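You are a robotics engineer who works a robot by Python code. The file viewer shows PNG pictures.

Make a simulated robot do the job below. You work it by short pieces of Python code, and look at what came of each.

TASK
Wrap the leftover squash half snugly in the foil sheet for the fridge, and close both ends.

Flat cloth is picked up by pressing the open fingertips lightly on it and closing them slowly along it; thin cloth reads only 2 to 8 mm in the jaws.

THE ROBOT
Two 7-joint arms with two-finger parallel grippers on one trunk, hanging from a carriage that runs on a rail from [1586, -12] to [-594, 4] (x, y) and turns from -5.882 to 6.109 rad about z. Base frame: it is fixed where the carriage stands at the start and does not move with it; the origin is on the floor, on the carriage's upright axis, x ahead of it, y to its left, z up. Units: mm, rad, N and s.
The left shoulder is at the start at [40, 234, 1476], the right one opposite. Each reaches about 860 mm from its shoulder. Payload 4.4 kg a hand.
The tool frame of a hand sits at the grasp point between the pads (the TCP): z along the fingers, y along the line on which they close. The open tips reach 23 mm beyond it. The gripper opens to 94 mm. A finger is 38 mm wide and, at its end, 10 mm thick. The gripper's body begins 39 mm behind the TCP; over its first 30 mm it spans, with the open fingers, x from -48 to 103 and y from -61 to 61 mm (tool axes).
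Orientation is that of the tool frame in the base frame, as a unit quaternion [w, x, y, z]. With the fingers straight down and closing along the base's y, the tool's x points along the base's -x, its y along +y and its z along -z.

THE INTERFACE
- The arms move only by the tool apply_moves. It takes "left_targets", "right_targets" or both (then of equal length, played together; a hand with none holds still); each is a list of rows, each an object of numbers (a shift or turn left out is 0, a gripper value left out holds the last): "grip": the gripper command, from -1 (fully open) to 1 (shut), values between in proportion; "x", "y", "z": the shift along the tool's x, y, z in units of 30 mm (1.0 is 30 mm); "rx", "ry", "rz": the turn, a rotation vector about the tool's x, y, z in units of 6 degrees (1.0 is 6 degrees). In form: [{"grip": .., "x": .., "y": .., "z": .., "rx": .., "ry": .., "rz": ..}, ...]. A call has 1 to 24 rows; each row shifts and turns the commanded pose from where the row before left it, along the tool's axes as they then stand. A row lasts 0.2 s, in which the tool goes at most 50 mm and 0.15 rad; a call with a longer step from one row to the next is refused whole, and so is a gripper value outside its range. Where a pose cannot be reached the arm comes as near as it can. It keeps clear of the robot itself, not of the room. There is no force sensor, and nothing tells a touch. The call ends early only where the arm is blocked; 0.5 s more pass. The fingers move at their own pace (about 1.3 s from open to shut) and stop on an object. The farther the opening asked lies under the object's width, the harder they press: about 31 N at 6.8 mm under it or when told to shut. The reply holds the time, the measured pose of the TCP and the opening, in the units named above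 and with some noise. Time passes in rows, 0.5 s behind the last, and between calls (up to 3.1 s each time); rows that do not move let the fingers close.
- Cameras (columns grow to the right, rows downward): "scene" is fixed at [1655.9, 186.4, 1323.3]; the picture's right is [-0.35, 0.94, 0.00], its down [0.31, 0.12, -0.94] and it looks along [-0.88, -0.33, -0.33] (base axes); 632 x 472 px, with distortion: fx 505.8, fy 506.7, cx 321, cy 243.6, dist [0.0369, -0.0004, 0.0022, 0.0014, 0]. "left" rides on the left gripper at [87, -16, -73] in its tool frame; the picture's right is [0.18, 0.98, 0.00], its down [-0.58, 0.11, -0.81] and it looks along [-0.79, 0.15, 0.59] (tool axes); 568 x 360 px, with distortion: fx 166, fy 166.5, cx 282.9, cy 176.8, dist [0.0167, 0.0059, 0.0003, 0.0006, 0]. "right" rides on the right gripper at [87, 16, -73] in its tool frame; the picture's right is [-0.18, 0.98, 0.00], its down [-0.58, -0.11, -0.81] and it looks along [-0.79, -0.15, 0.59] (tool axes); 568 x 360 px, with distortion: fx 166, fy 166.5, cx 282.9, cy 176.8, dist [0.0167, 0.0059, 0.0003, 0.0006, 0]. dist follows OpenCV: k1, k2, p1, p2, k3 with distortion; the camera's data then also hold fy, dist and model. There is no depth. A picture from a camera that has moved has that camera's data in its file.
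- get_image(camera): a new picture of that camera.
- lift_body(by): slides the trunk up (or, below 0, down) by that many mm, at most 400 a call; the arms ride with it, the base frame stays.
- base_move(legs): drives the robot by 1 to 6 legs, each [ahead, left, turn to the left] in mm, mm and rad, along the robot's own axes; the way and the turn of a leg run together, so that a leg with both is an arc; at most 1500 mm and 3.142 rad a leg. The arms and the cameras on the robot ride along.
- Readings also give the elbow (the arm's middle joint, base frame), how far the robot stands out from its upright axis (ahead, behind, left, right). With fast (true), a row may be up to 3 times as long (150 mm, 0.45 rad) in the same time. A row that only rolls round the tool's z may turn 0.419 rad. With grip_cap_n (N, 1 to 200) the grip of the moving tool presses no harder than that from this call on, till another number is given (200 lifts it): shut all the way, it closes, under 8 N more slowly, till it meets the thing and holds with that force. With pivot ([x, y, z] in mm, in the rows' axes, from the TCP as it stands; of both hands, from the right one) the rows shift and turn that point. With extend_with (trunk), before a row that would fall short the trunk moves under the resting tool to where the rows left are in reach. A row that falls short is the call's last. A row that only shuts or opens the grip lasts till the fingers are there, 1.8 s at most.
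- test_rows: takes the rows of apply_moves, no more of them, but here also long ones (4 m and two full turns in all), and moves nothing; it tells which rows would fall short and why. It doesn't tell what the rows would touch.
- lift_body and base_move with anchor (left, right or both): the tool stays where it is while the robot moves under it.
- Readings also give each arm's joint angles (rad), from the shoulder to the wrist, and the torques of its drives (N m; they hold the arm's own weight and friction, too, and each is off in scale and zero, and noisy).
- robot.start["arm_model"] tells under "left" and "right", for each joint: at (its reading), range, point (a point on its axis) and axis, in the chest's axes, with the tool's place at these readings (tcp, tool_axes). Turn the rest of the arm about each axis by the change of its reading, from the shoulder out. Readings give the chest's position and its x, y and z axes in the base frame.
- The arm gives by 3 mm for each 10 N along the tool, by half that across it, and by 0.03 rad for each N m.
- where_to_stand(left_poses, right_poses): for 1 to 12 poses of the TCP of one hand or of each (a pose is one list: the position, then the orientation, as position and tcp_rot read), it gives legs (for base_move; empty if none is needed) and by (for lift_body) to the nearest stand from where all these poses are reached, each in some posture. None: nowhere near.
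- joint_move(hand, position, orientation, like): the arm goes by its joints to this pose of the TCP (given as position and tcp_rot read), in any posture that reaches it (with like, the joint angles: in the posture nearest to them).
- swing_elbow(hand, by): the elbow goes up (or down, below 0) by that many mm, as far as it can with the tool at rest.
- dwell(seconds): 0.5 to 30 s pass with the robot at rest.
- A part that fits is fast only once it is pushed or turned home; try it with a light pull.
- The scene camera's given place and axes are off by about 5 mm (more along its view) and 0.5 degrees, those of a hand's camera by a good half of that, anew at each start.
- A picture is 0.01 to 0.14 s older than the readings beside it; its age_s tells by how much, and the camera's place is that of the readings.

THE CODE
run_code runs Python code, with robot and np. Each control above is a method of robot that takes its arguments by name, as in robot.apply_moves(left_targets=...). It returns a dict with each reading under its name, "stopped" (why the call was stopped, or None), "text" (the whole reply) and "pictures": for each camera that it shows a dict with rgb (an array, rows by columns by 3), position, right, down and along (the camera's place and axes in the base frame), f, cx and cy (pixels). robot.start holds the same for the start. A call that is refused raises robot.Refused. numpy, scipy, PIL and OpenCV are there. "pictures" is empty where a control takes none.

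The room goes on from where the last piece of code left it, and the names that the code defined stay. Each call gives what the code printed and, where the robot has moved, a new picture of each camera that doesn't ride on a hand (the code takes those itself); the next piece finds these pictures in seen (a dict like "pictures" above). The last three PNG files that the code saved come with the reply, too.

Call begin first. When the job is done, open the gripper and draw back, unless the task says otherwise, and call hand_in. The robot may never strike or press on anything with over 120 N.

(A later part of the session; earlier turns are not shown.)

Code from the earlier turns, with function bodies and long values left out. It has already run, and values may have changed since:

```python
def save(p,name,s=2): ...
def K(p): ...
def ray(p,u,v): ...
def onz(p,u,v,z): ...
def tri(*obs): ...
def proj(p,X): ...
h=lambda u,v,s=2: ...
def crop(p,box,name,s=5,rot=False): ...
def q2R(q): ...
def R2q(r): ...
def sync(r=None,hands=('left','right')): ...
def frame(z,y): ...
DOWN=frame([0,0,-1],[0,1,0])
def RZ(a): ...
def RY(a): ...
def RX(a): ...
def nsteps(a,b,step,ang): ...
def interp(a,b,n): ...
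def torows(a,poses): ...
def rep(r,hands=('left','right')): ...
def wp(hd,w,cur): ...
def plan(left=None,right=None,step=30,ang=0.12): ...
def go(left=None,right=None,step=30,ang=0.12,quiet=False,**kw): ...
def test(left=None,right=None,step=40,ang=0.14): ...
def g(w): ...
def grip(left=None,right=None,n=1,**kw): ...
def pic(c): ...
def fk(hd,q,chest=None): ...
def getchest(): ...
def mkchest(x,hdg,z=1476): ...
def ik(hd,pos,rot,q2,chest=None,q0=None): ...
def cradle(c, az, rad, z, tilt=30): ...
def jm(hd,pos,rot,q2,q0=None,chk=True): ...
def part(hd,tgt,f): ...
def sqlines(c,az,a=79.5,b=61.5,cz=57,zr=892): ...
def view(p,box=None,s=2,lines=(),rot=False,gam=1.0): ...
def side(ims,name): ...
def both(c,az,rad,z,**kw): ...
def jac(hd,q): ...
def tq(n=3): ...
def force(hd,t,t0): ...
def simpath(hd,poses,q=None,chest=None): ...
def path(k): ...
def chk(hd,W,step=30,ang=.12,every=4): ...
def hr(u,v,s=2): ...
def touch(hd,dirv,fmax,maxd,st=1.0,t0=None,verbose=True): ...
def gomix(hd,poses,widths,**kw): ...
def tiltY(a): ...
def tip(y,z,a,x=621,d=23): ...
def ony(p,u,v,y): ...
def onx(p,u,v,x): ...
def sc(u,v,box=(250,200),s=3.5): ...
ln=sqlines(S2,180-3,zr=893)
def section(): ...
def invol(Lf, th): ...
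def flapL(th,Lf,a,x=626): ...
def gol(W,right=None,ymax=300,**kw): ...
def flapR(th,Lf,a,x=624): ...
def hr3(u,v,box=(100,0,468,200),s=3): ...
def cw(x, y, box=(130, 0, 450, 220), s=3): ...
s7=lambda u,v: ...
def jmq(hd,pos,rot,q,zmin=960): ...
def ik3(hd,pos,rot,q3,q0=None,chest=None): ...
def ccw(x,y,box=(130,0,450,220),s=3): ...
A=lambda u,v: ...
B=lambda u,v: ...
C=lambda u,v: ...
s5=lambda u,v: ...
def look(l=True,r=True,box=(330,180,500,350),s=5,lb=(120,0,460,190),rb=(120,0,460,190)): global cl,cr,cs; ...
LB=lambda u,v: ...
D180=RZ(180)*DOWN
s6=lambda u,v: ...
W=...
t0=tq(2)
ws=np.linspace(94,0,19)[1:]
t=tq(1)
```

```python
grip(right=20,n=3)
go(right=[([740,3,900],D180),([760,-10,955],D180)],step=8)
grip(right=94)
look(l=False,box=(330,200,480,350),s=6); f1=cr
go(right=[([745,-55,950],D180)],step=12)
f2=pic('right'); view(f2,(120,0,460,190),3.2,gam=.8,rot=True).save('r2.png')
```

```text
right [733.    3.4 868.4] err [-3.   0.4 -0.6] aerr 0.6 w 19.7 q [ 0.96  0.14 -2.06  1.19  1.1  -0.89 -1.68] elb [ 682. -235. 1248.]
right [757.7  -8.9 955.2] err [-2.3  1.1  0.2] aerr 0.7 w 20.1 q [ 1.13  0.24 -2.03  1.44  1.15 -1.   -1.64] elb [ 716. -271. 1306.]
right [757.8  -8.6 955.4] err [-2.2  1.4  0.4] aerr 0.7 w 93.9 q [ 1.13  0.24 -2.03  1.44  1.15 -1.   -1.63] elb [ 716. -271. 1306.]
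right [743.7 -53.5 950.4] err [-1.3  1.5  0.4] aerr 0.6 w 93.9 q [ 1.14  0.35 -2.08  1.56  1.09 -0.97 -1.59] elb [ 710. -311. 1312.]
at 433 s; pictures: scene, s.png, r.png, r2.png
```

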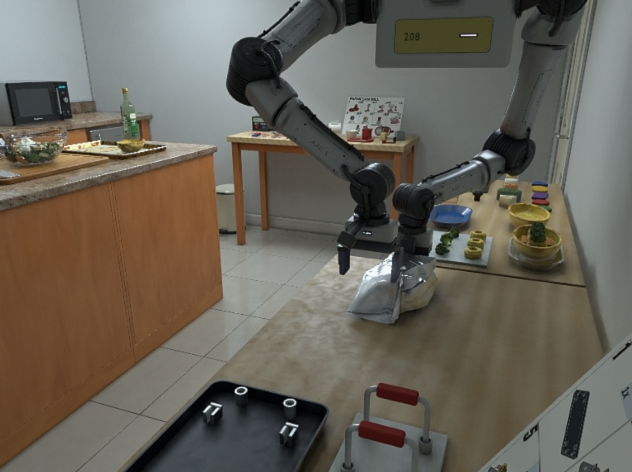

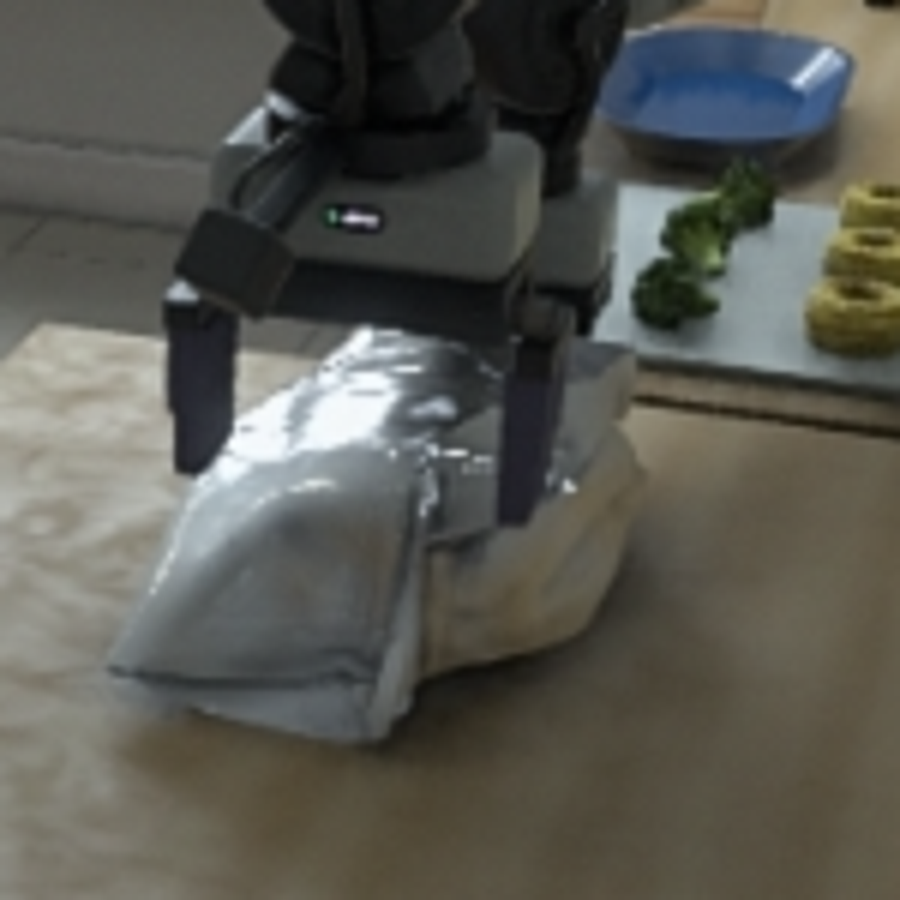

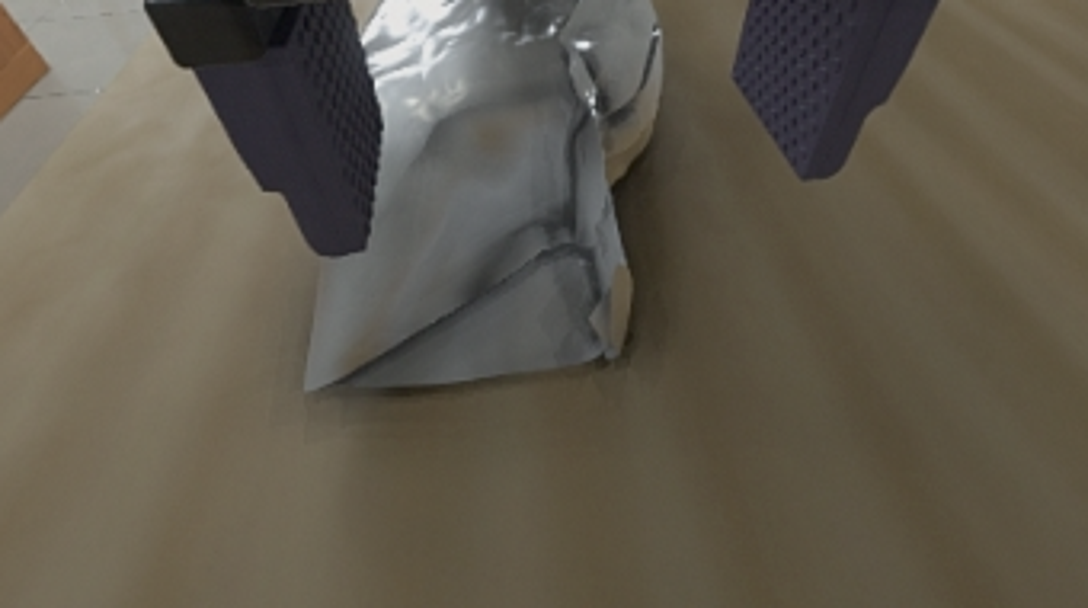

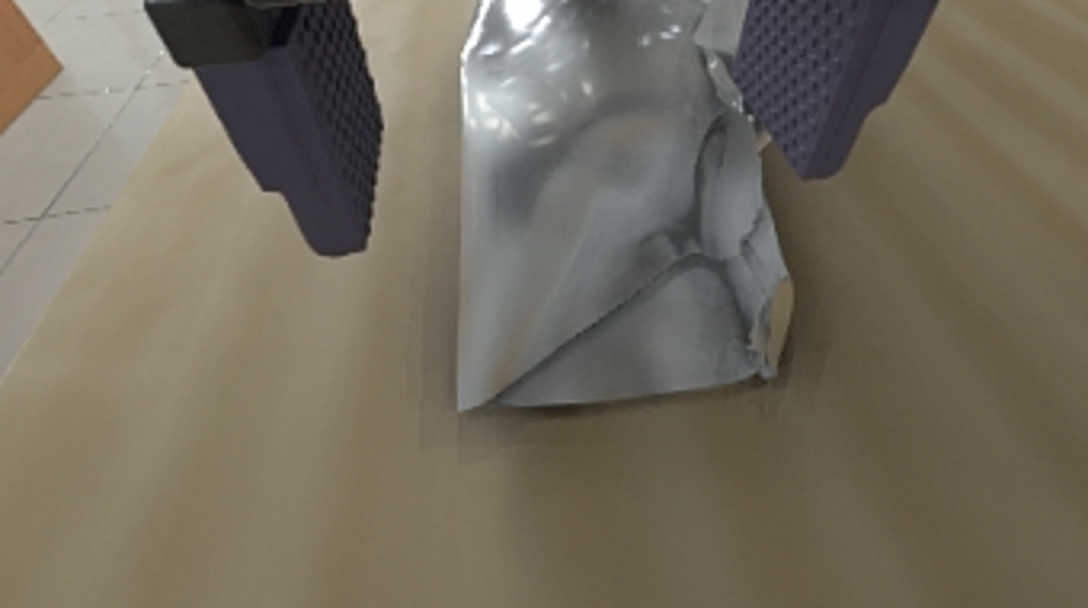

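```python
print('-y corner',tri((f1,*LB(305,391)),(f2,*LB(458,411)),(cs,*s6(108,670))))
print('fin tip bottom',tri((f1,*LB(610,360)),(f2,*LB(770,378)),(cs,*s6(380,742))))
print('fin tip top',tri((f1,*LB(622,267)),(f2,*LB(785,280))))
print('top edge',tri((f1,*LB(560,247)),(f2,*LB(698,255))))
print('fin root',tri((f1,*LB(590,108)),(f2,*LB(738,108))))
print('ridge',[onz(f2,*LB(461,200),z).round() for z in (860,880,900)],[onz(f2,*LB(463,55),z).round() for z in (880,900)])
print('tip dome',tri((f1,*LB(480,108)),(f2,*LB(625,108)),(cs,*s6(320,485))))
```

```text
-y corner (array([763.8, -90. , 847.8]), [0.3, 0.7, 0.6])
fin tip bottom (array([771.1,   4.5, 842.2]), [1.6, 0.6, 1.1])
fin tip top (array([759.5,   8.6, 874.8]), [0.7, 0.7])
top edge (array([738.2,  -7.1, 858.3]), [1.0, 1.0])
fin root (array([719.8,   7.1, 905.9]), [1.4, 1.4])
ridge [array([700., -85., 860.]), array([716., -83., 880.]), array([732., -81., 900.])] [array([637., -80., 880.]), array([664., -78., 900.])]
tip dome (array([714.7, -29.6, 907. ]), [0.8, 2.3, 2.0])
at 433 s; pictures: none, as the robot has not moved
```

```python
t0=tq(2)
go(right=[([742,-58,900],D180),([740,-58,867],D180)],step=6); t=tq(1); print(force('left',t,t0),force('right',t,t0))
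f2=pic('right'); view(f2,(120,0,460,190),3.2,gam=.8,rot=True).save('r2.png')
ws=np.linspace(94,0,19)[1:]
gomix('right',[(np.array([740-3*(94-w)/94,-58+(94-w)/94*42,867+1*(94-w)/94]),D180) for w in ws],ws)
grip(right=0); t=tq(1); print(force('left',t,t0),force('right',t,t0))
look(l=False,box=(330,200,480,350),s=6)
```

```text
right [739.  -57.4 867.8] err [-1.   0.6  0.8] aerr 0.6 w 93.9 q [ 0.99  0.27 -2.09  1.29  1.08 -0.84 -1.69] elb [ 684. -284. 1260.]
[-0.  -0.3 -0.2] [-0.  -0.2  3. ]
right [733.7 -16.8 867.8] err [-3.3 -0.8 -0.2] aerr 0.6 w 4.4 q [ 0.98  0.18 -2.09  1.23  1.1  -0.87 -1.67] elb [ 682. -248. 1253.]
right [733.8 -17.3 868.3] err [-3.2 -1.3  0.3] aerr 0.7 w 1.8 q [ 0.98  0.18 -2.09  1.23  1.1  -0.87 -1.68] elb [ 684. -250. 1254.]
[ 1.1 -0.6  0.7] [-0.9 -1.6  4.9]
at 443 s; pictures: scene, r2.png, s.png, r.png
```

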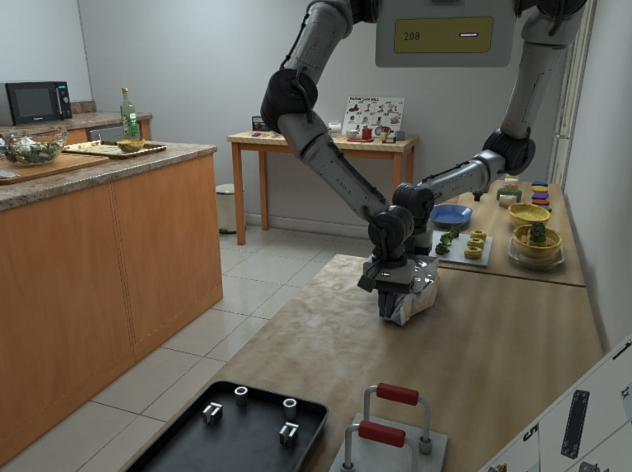

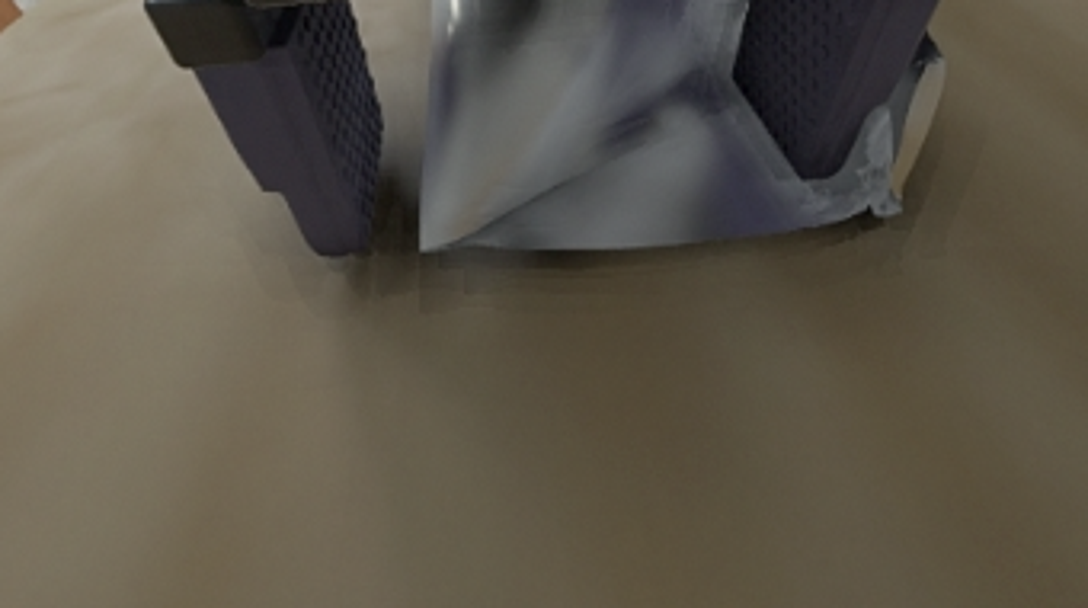

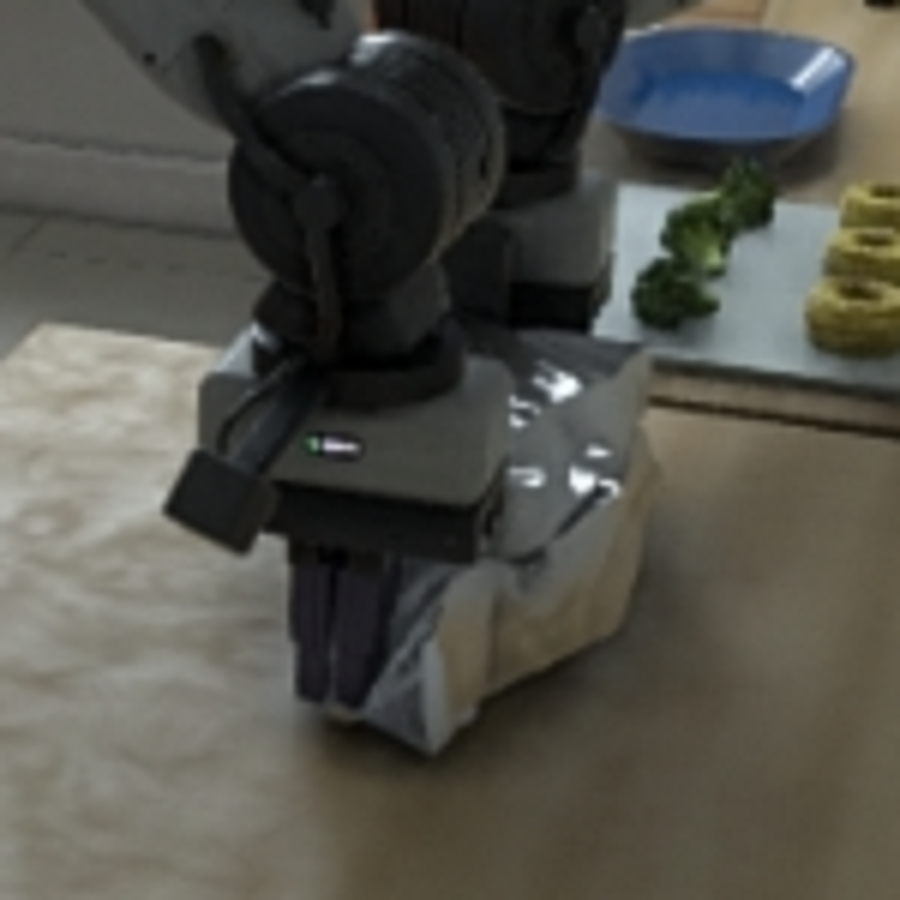

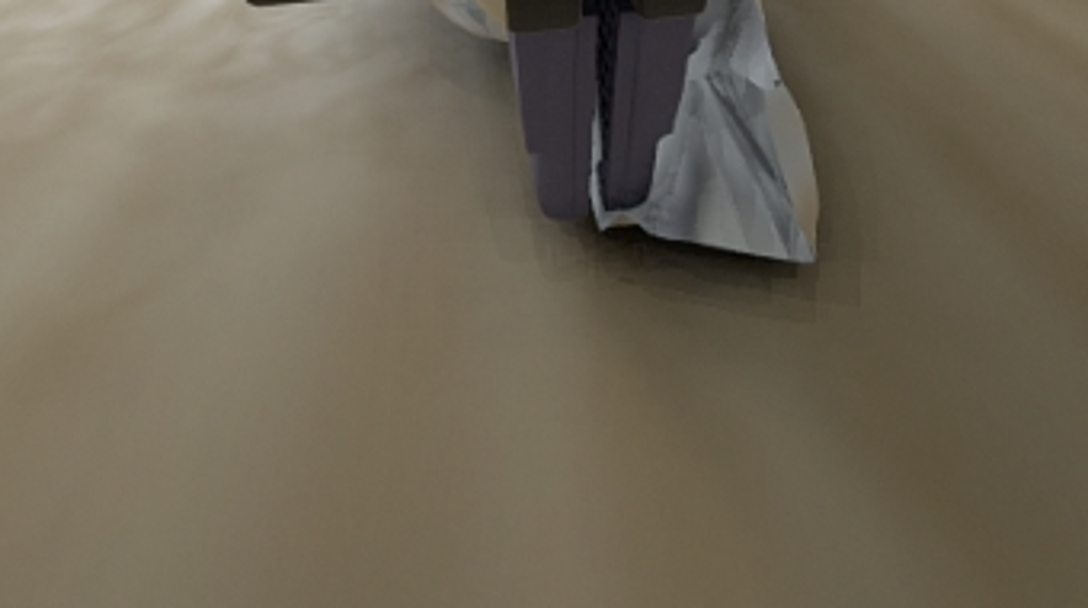

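```python
grip(right=14,n=3)
go(right=[([742,-16,900],D180),([755,0,955],D180)],step=8)
grip(right=94)
look(l=False,box=(330,200,480,350),s=6); f1=cr
```

```text
right [733.8 -16.8 867.9] err [-3.2 -0.8 -0.1] aerr 0.7 w 13.6 q [ 0.98  0.18 -2.09  1.23  1.1  -0.87 -1.68] elb [ 684. -247. 1255.]
right [7.526e+02 5.000e-01 9.558e+02] err [-2.4  0.5  0.8] aerr 0.7 w 13.6 q [ 1.12  0.23 -2.03  1.45  1.14 -1.01 -1.62] elb [ 713. -265. 1302.]
right [7.527e+02 5.000e-01 9.557e+02] err [-2.3  0.5  0.7] aerr 0.7 w 94.0 q [ 1.12  0.23 -2.03  1.45  1.14 -1.01 -1.62] elb [ 713. -265. 1302.]
at 449 s; pictures: scene, s.png, r.png
```

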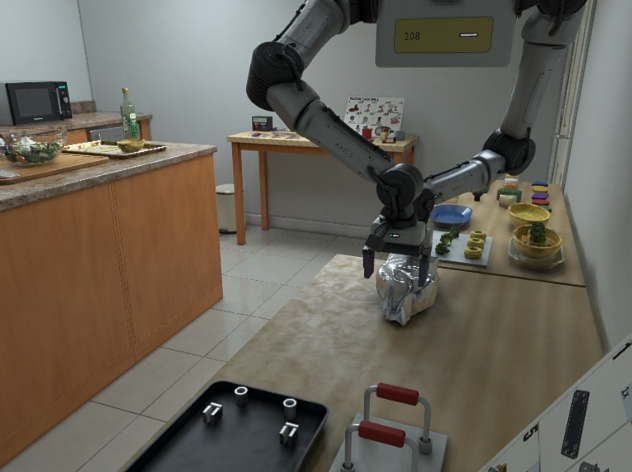

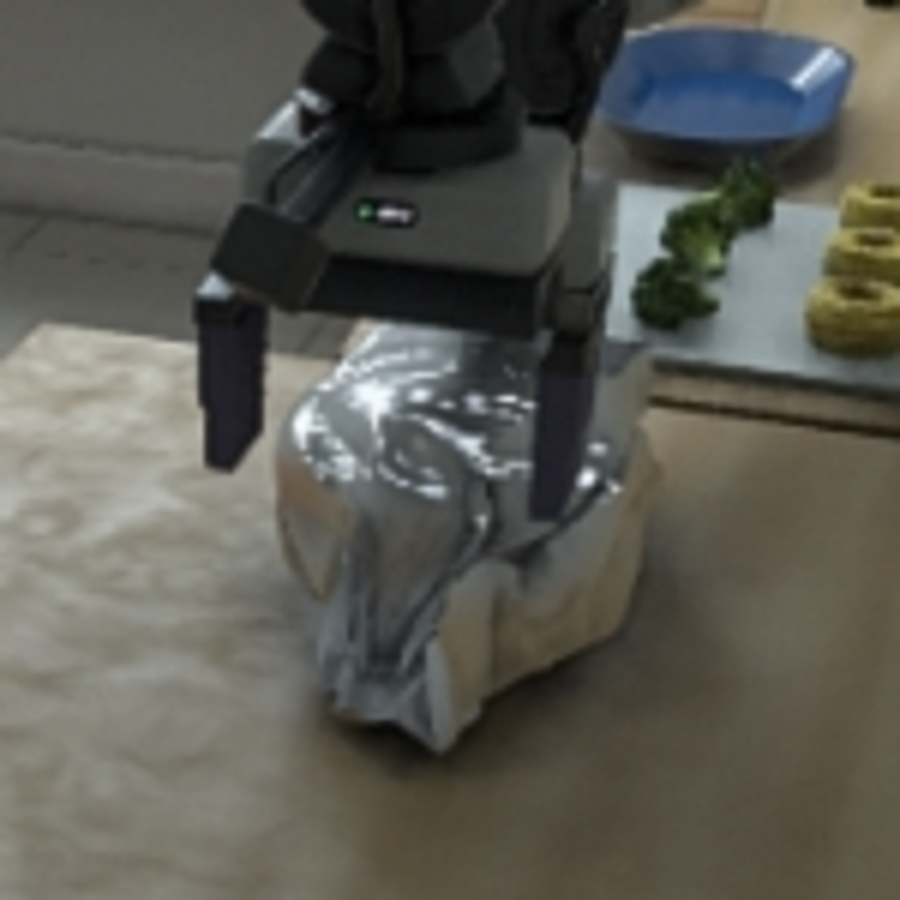

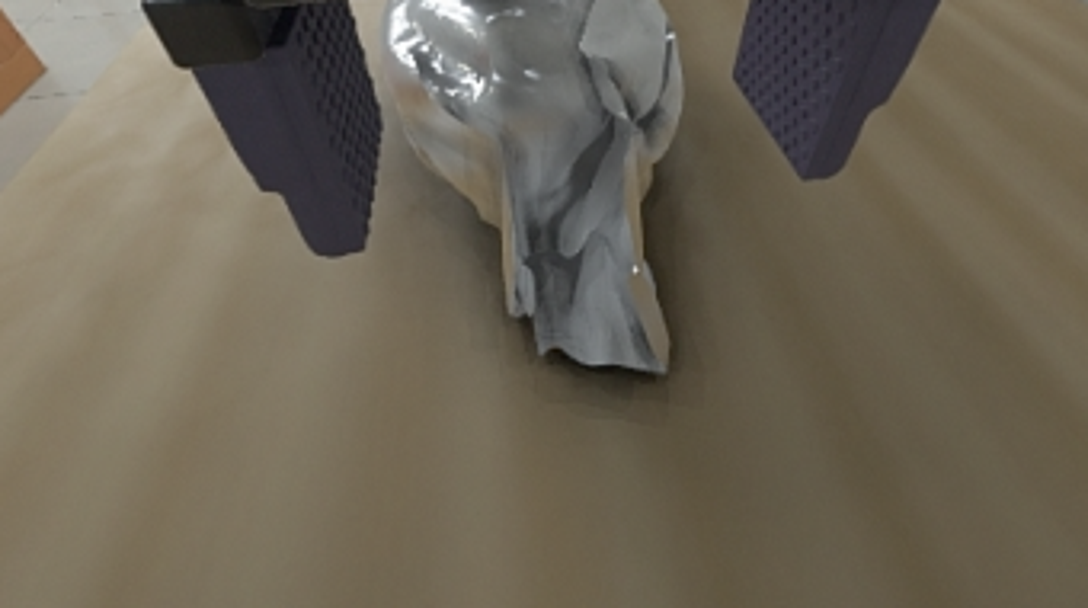

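```python
t0=tq(2)
go(right=[([738,3,900],D180),([736,3,866],D180)],step=7); t=tq(1); print(force('left',t,t0),force('right',t,t0))
ws=np.linspace(94,0,15)[1:]
gomix('right',[(np.array([736,3-(94-w)/94*4,866]),D180) for w in ws],ws)
grip(right=0); t=tq(1); print(force('left',t,t0),force('right',t,t0))
look(box=(330,200,480,350),s=6)
```

```text
right [732.5   2.7 866.2] err [-3.5 -0.3  0.2] aerr 0.8 w 94.0 q [ 0.96  0.13 -2.07  1.18  1.1  -0.88 -1.68] elb [ 683. -235. 1249.]
[ 0.1 -0.1 -0.1] [ 0.  -0.8  3.5]
right [735.2  -1.1 865.8] err [-0.8 -0.1 -0.2] aerr 0.8 w 5.3 q [ 0.96  0.14 -2.07  1.19  1.1  -0.88 -1.69] elb [ 680. -239. 1248.]
right [735.2  -1.1 865.8] err [-0.8 -0.1 -0.2] aerr 0.8 w 5.3 q [ 0.96  0.14 -2.07  1.19  1.1  -0.88 -1.69] elb [ 680. -239. 1248.]
[ 0.8 -0.3  0.1] [-0.9 -1.6  5.8]
at 465 s; pictures: scene, s.png, l.png, r.png
```

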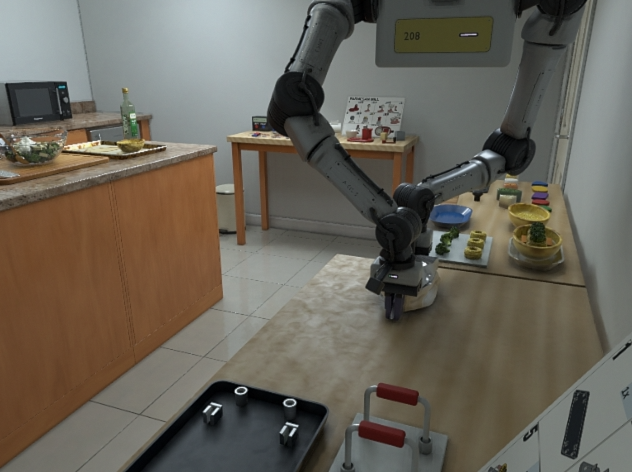

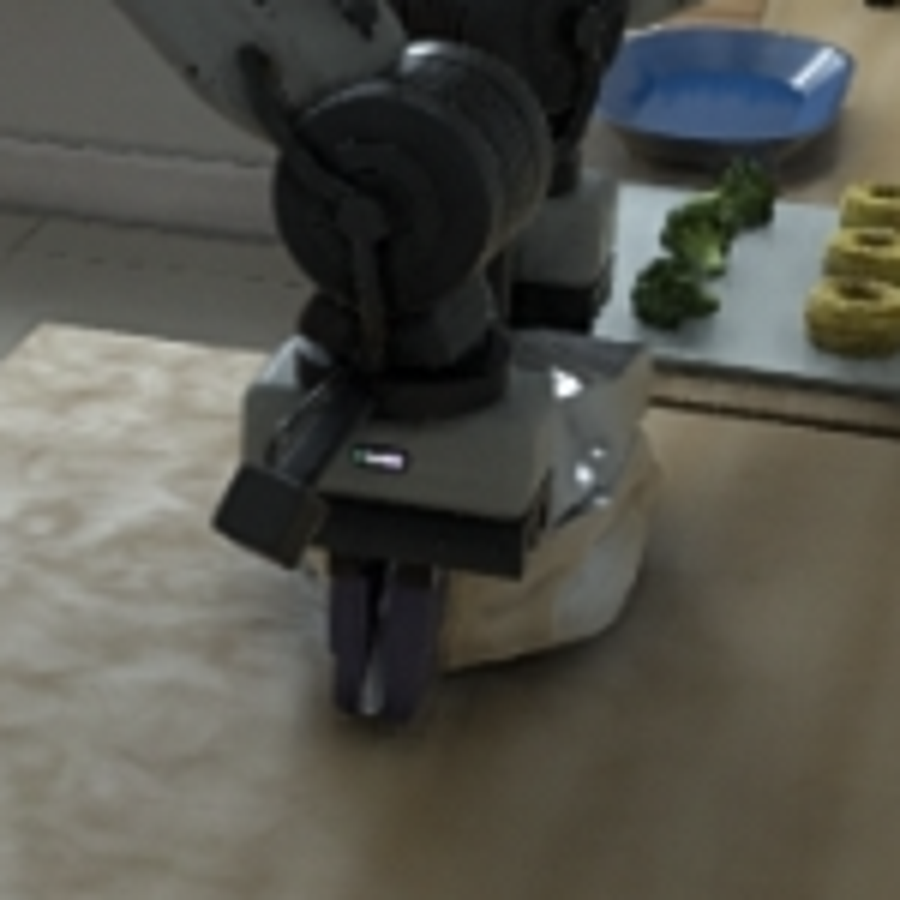

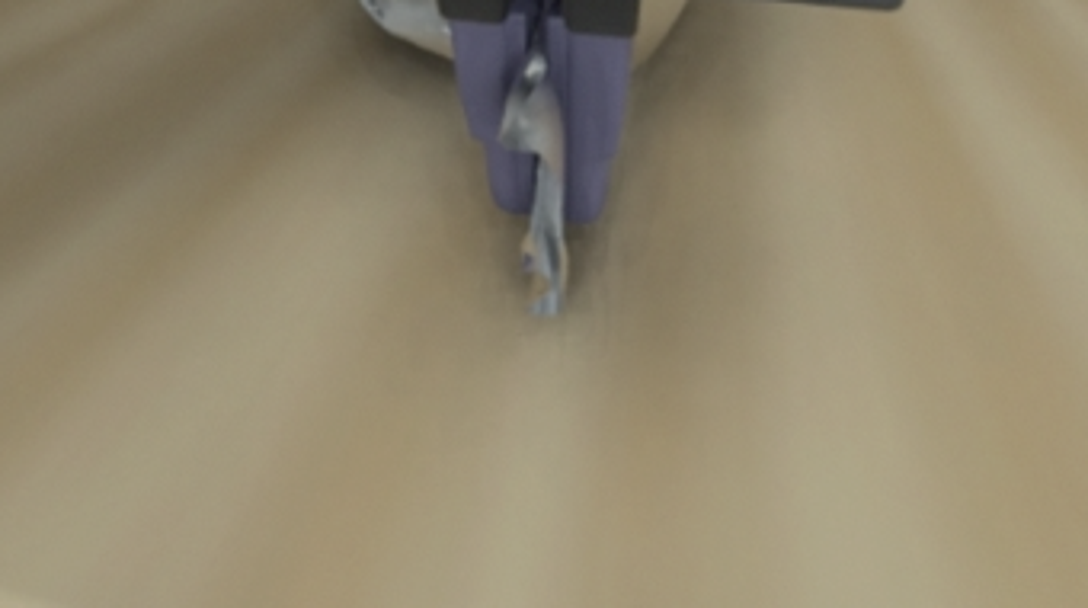

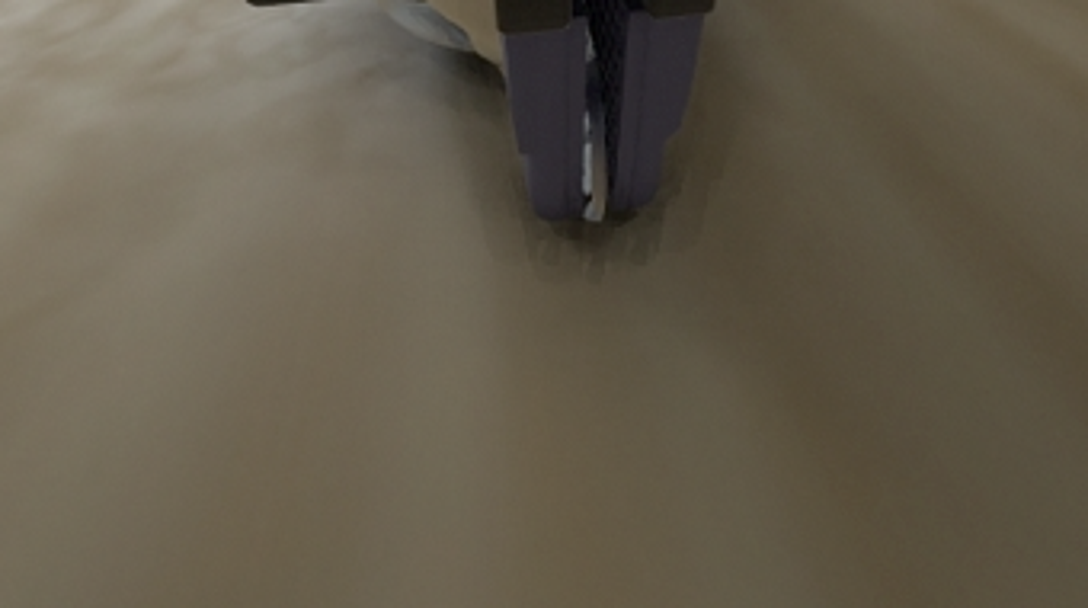

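```python
grip(left=24,right=24,n=3)
gol([([508,-15,900],DOWN),([495,-15,960],DOWN)],right=[([742,-1,900],D180),([755,-1,960],D180)],step=8)
grip(left=94,right=94)
look(box=(340,220,470,350),s=7); e1=cl; f1=cr
```

```text
left [514.  -16.8 867.6] err [ 1.  -1.8  0.6] aerr 0.6 w 24.2 q [-0.31 -0.1  -0.68  1.58 -0.27 -1.4   0.62] elb [ 260.  173. 1113.]
right [733.7  -1.7 866.7] err [-2.3 -0.7  0.7] aerr 0.8 w 24.1 q [ 0.96  0.14 -2.07  1.19  1.11 -0.88 -1.69] elb [ 680. -239. 1248.]
left [494.2 -16.3 960.2] err [-0.8 -1.3  0.2] aerr 0.6 w 24.2 q [-0.41 -0.09 -0.74  1.91 -0.34 -1.65  0.58] elb [ 223.  172. 1124.]
right [754.1  -1.5 960. ] err [-0.9 -0.5  0. ] aerr 0.8 w 24.1 q [ 1.14  0.24 -2.03  1.46  1.16 -1.01 -1.62] elb [ 713. -269. 1308.]
left [494.4 -16.4 960.2] err [-0.6 -1.4  0.2] aerr 0.6 w 93.8 q [-0.41 -0.09 -0.74  1.91 -0.34 -1.65  0.58] elb [ 223.  172. 1124.]
right [754.2  -1.4 960.1] err [-0.8 -0.4  0.1] aerr 0.8 w 94.0 q [ 1.14  0.24 -2.03  1.46  1.16 -1.01 -1.62] elb [ 713. -269. 1308.]
at 471 s; pictures: scene, s.png, l.png, r.png
```

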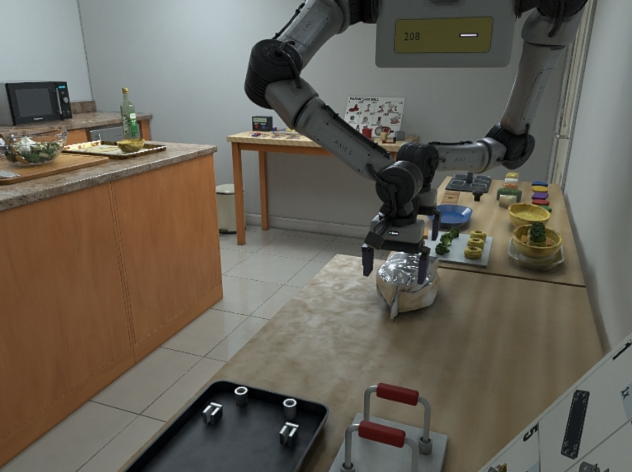

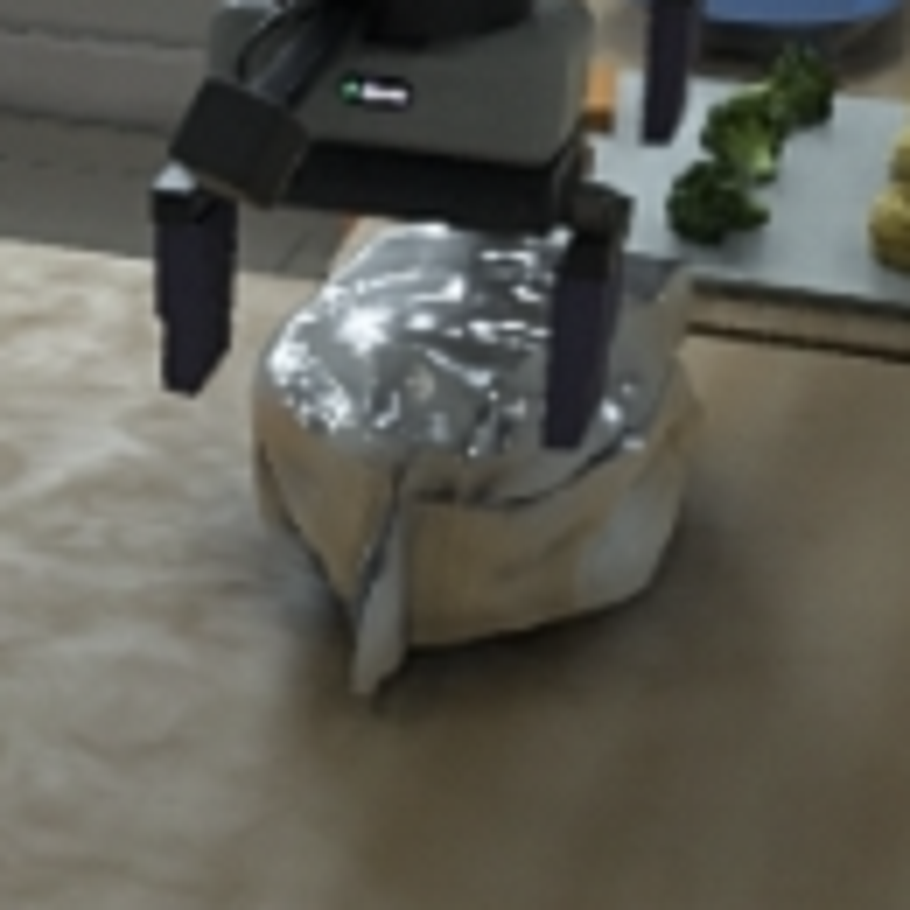

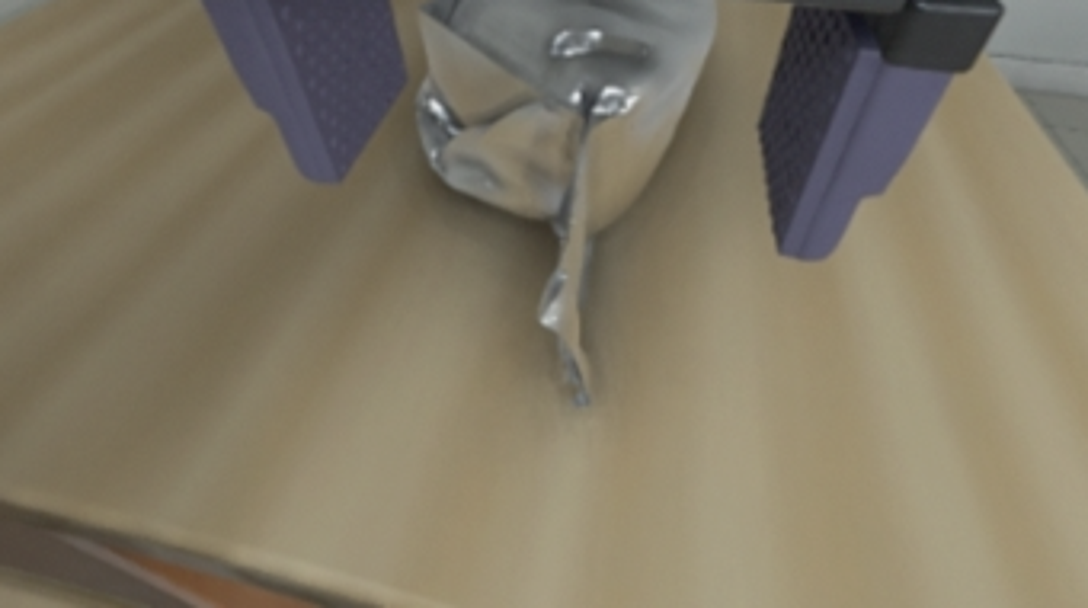

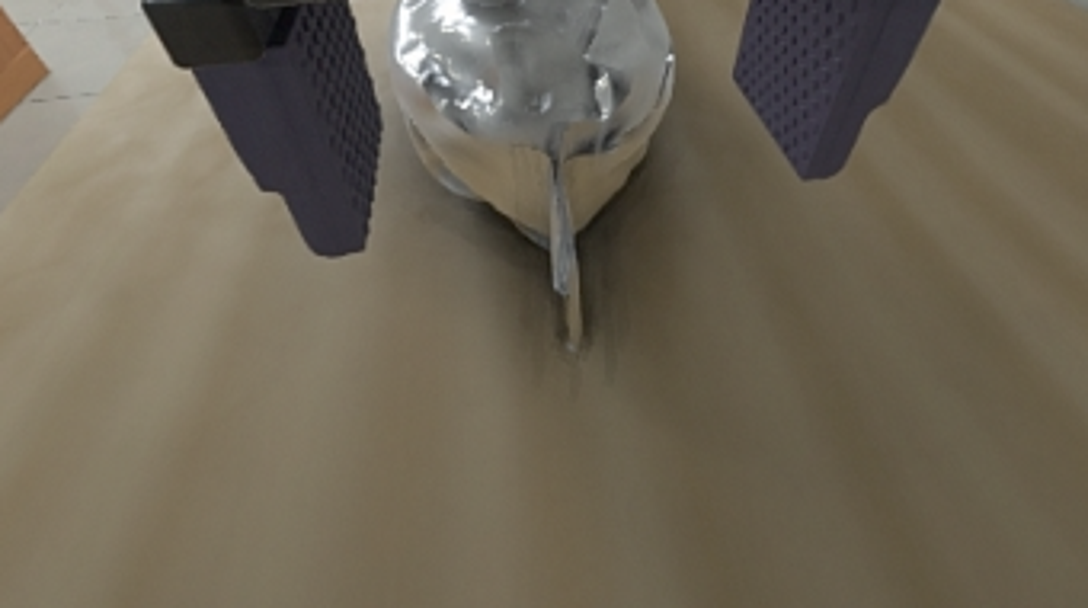

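```python
gol([([430,60,1010],RY(-8)*DOWN)],step=20)
go(right=[([700,-10,1010],RY(-15)*D180)],step=20)
v1=pic('right'); view(v1,(160,0,440,200),4,gam=.8,rot=True).save('r1.png')
Wv=[([700,-100,1010],RZ(135)*DOWN),cradle([625,-12],270,120,930,12)]
chk('right',Wv); test(right=Wv)
go(right=Wv,step=20)
v2=pic('right'); view(v2,(130,0,470,200),3.4,gam=.8,rot=True).save('r2.png')
cs=pic('scene'); view(cs,(360,230,460,330),9).save('s.png')
```

```text
left [ 430.6   58.1 1011.2] err [ 0.6 -1.9  1.2] aerr 0.4 w 93.8 q [-0.62  0.15 -0.78  2.27 -0.41 -1.59  0.61] elb [ 147.  253. 1159.]
right [ 697.4  -10.1 1009.2] err [-2.6 -0.1 -0.8] aerr 0.4 w 94.0 q [ 1.19  0.28 -2.11  1.86  0.72 -1.21 -1.14] elb [ 721. -286. 1322.]
right n 14 max elb y -303.0 max wrist y -21.0 min margin [1.78 0.73 0.48 0.6  1.91 0.79 1.92] end [ 0.73  0.74 -1.78  1.89  0.66 -0.92 -0.06] [ 592. -448. 1249.]
right every row is in reach
right [ 621.8 -131.7  932. ] err [-3.2  0.3  2. ] aerr 0.7 w 94.0 q [ 0.72  0.74 -1.77  1.9   0.66 -0.94 -0.05] elb [ 591. -447. 1252.]
at 478 s; pictures: scene, r1.png, r2.png, s.png
```

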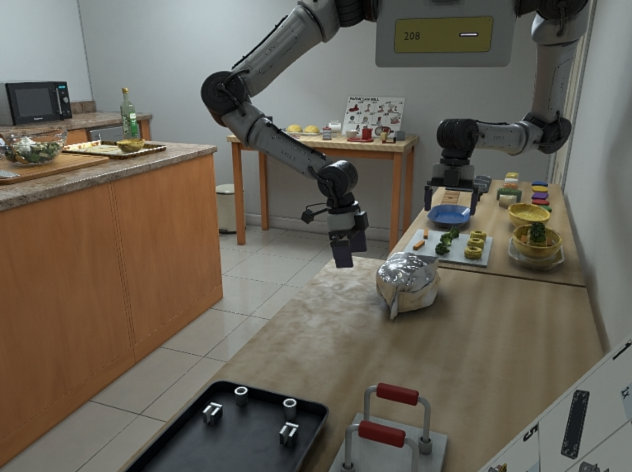

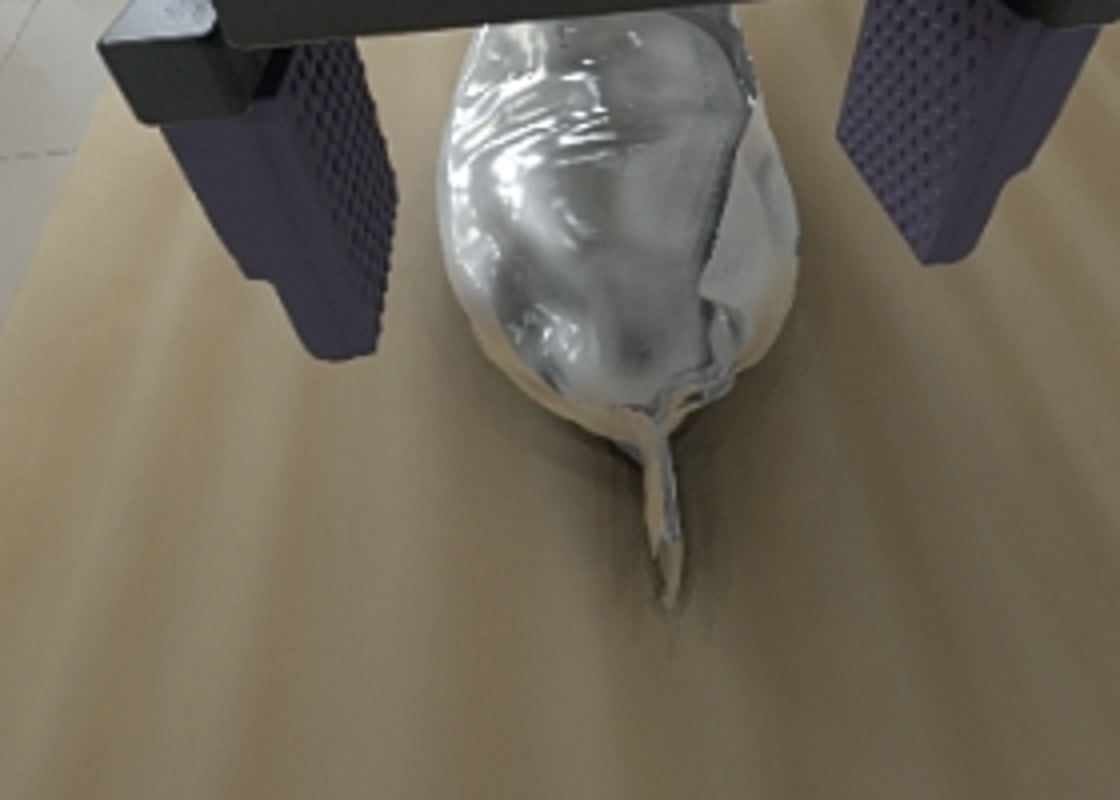

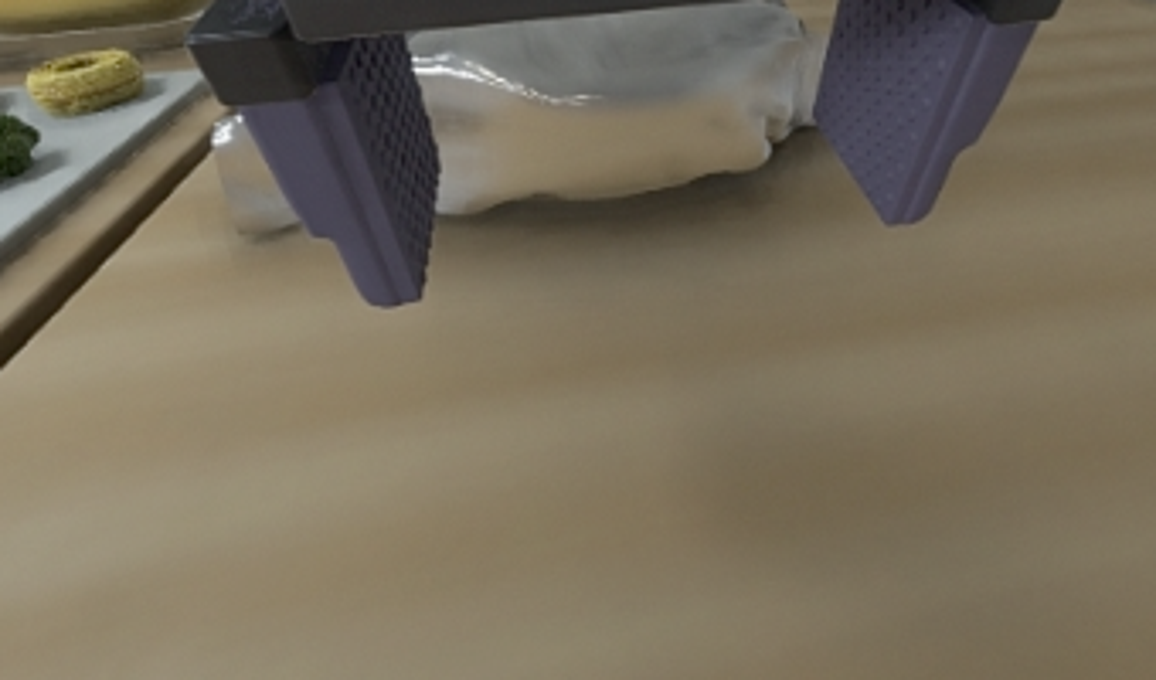

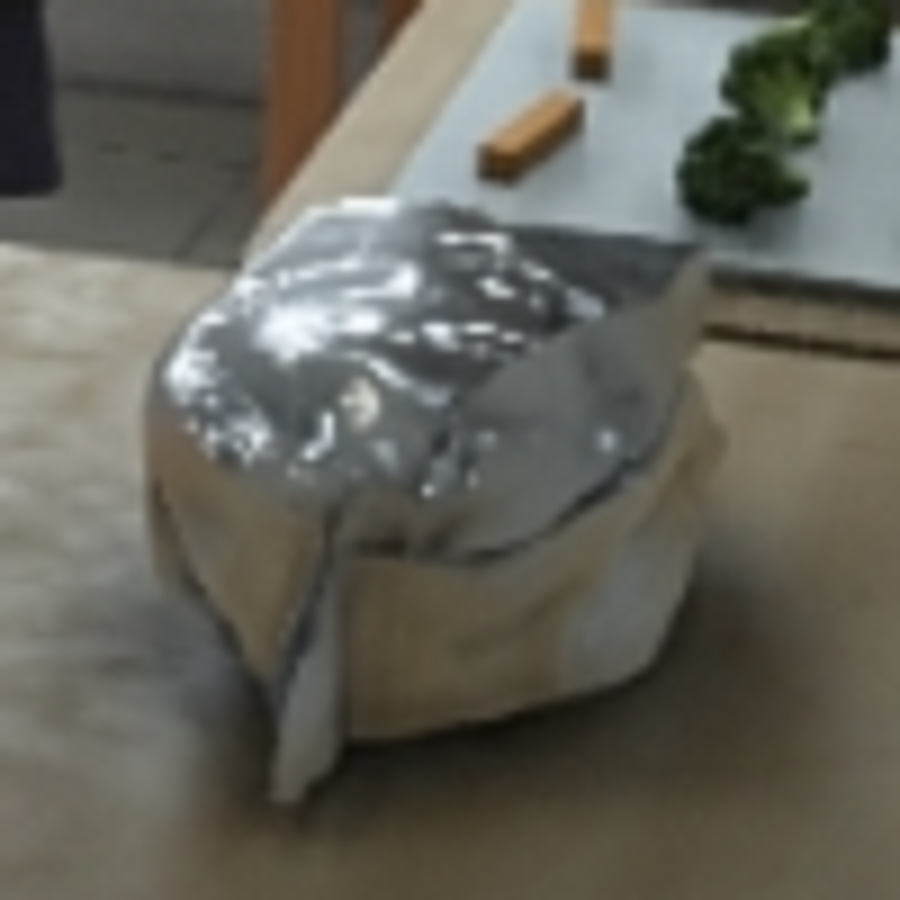

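```python
go(right=[cradle([625,-12],270,150,950,8)],step=20)
v2=pic('right')
Wv=[([520,140,1000],RZ(-45)*DOWN),cradle([620,-10],90,140,950,8)]
chk('left',Wv); test(left=Wv)
gol(Wv,step=20)
v3=pic('left')
SC=np.array([624,-10.]); ln=sqlines(SC,180,zr=894)
view(v2,(150,0,450,170),4,ln,gam=.8,rot=True).save('r2.png')
view(v3,(120,0,420,170),4,ln,gam=.8,rot=True).save('l2.png')
side([view(v1,(220,20,360,170),4.5,ln,gam=.8,rot=True),view(cs,(365,240,450,325),8,ln)],'s.png')
```

```text
right [ 621.2 -161.2  952. ] err [-3.8  0.8  2. ] aerr 0.6 w 94.0 q [ 0.76  0.81 -1.78  1.98  0.68 -1.02 -0.06] elb [ 587. -469. 1268.]
left n 14 max elb y 385.0 max wrist y 153.0 min margin [0.59 0.59 1.7  0.24 2.39 0.23 2.26] end [ 0.1   0.46 -0.87  1.89  0.47 -1.49 -0.74] [ 391.  385. 1134.]
left every row is in reach
Traceback (most recent call last):
  File "code93", line 6, in <module>
    gol(Wv,step=20)
    ~~~^^^^^^^^^^^^
  File "code44", line 5, in gol
    if my>ymax or mg.min()<0.07: raise RuntimeError('left path unsafe: elbow y %.0f margins %s'%(my,mg.round(2)))
                                 ^^^^^^^^^^^^^^^^^^^^^^^^^^^^^^^^^^^^^^^^^^^^^^^^^^^^^^^^^^^^^^^^^^^^^^^^^^^^^^^^
RuntimeError: left path unsafe: elbow y 385 margins [0.59 0.59 1.7  0.24 2.39 0.23 2.26]
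at 479 s; pictures: scene
```

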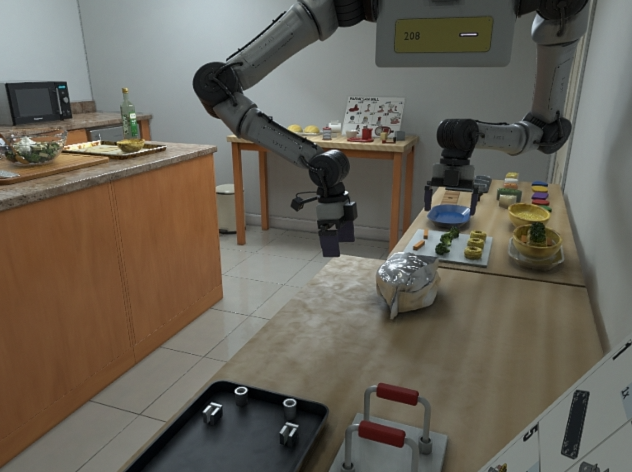

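```python
tg=cradle([620,-10],90,140,975,8)
q=ik3('left',*tg,-0.3,[0,0,-0.3,1.9,0.2,-1.6,-1.3])
jmq('left',*tg,q,zmin=965)
gol([cradle([620,-10],90,140,950,8)],step=20)
v3=pic('left')
SC=np.array([624,-10.]); ln=sqlines(SC,180,zr=894)
view(v2,(150,0,450,170),4,ln,gam=.8,rot=True).save('r2.png')
view(v3,(120,0,420,170),4,ln,gam=.8,rot=True).save('l2.png')
side([view(v1,(220,20,360,170),4.5,ln,gam=.8,rot=True),view(cs,(365,240,450,325),8,ln)],'s.png')
```

```text
left [-0.2  -0.   -0.3   1.96  0.07 -1.74 -1.34] res 0.0 elb [ 302.  221. 1102.] wr [ 620.  153. 1135.]
max elbow y 253.0 max wrist y 153.0 min z 972.0 tcp [[469.0, 74.0, 993.0], [527.0, 96.0, 977.0], [583.0, 118.0, 972.0]]
left [620.7 129.5 974. ] err [ 0.7 -0.5 -1. ] aerr 0.1 w 93.8 q [-0.2  -0.02 -0.29  1.96  0.07 -1.74 -1.35] elb [ 302.  219. 1102.]
left [619.8 129.9 949. ] err [-0.2 -0.1 -1. ] aerr 0.1 w 93.8 q [-0.21 -0.02 -0.28  1.89  0.06 -1.66 -1.37] elb [ 298.  217. 1102.]
at 482 s; pictures: scene, r2.png, l2.png, s.png
```

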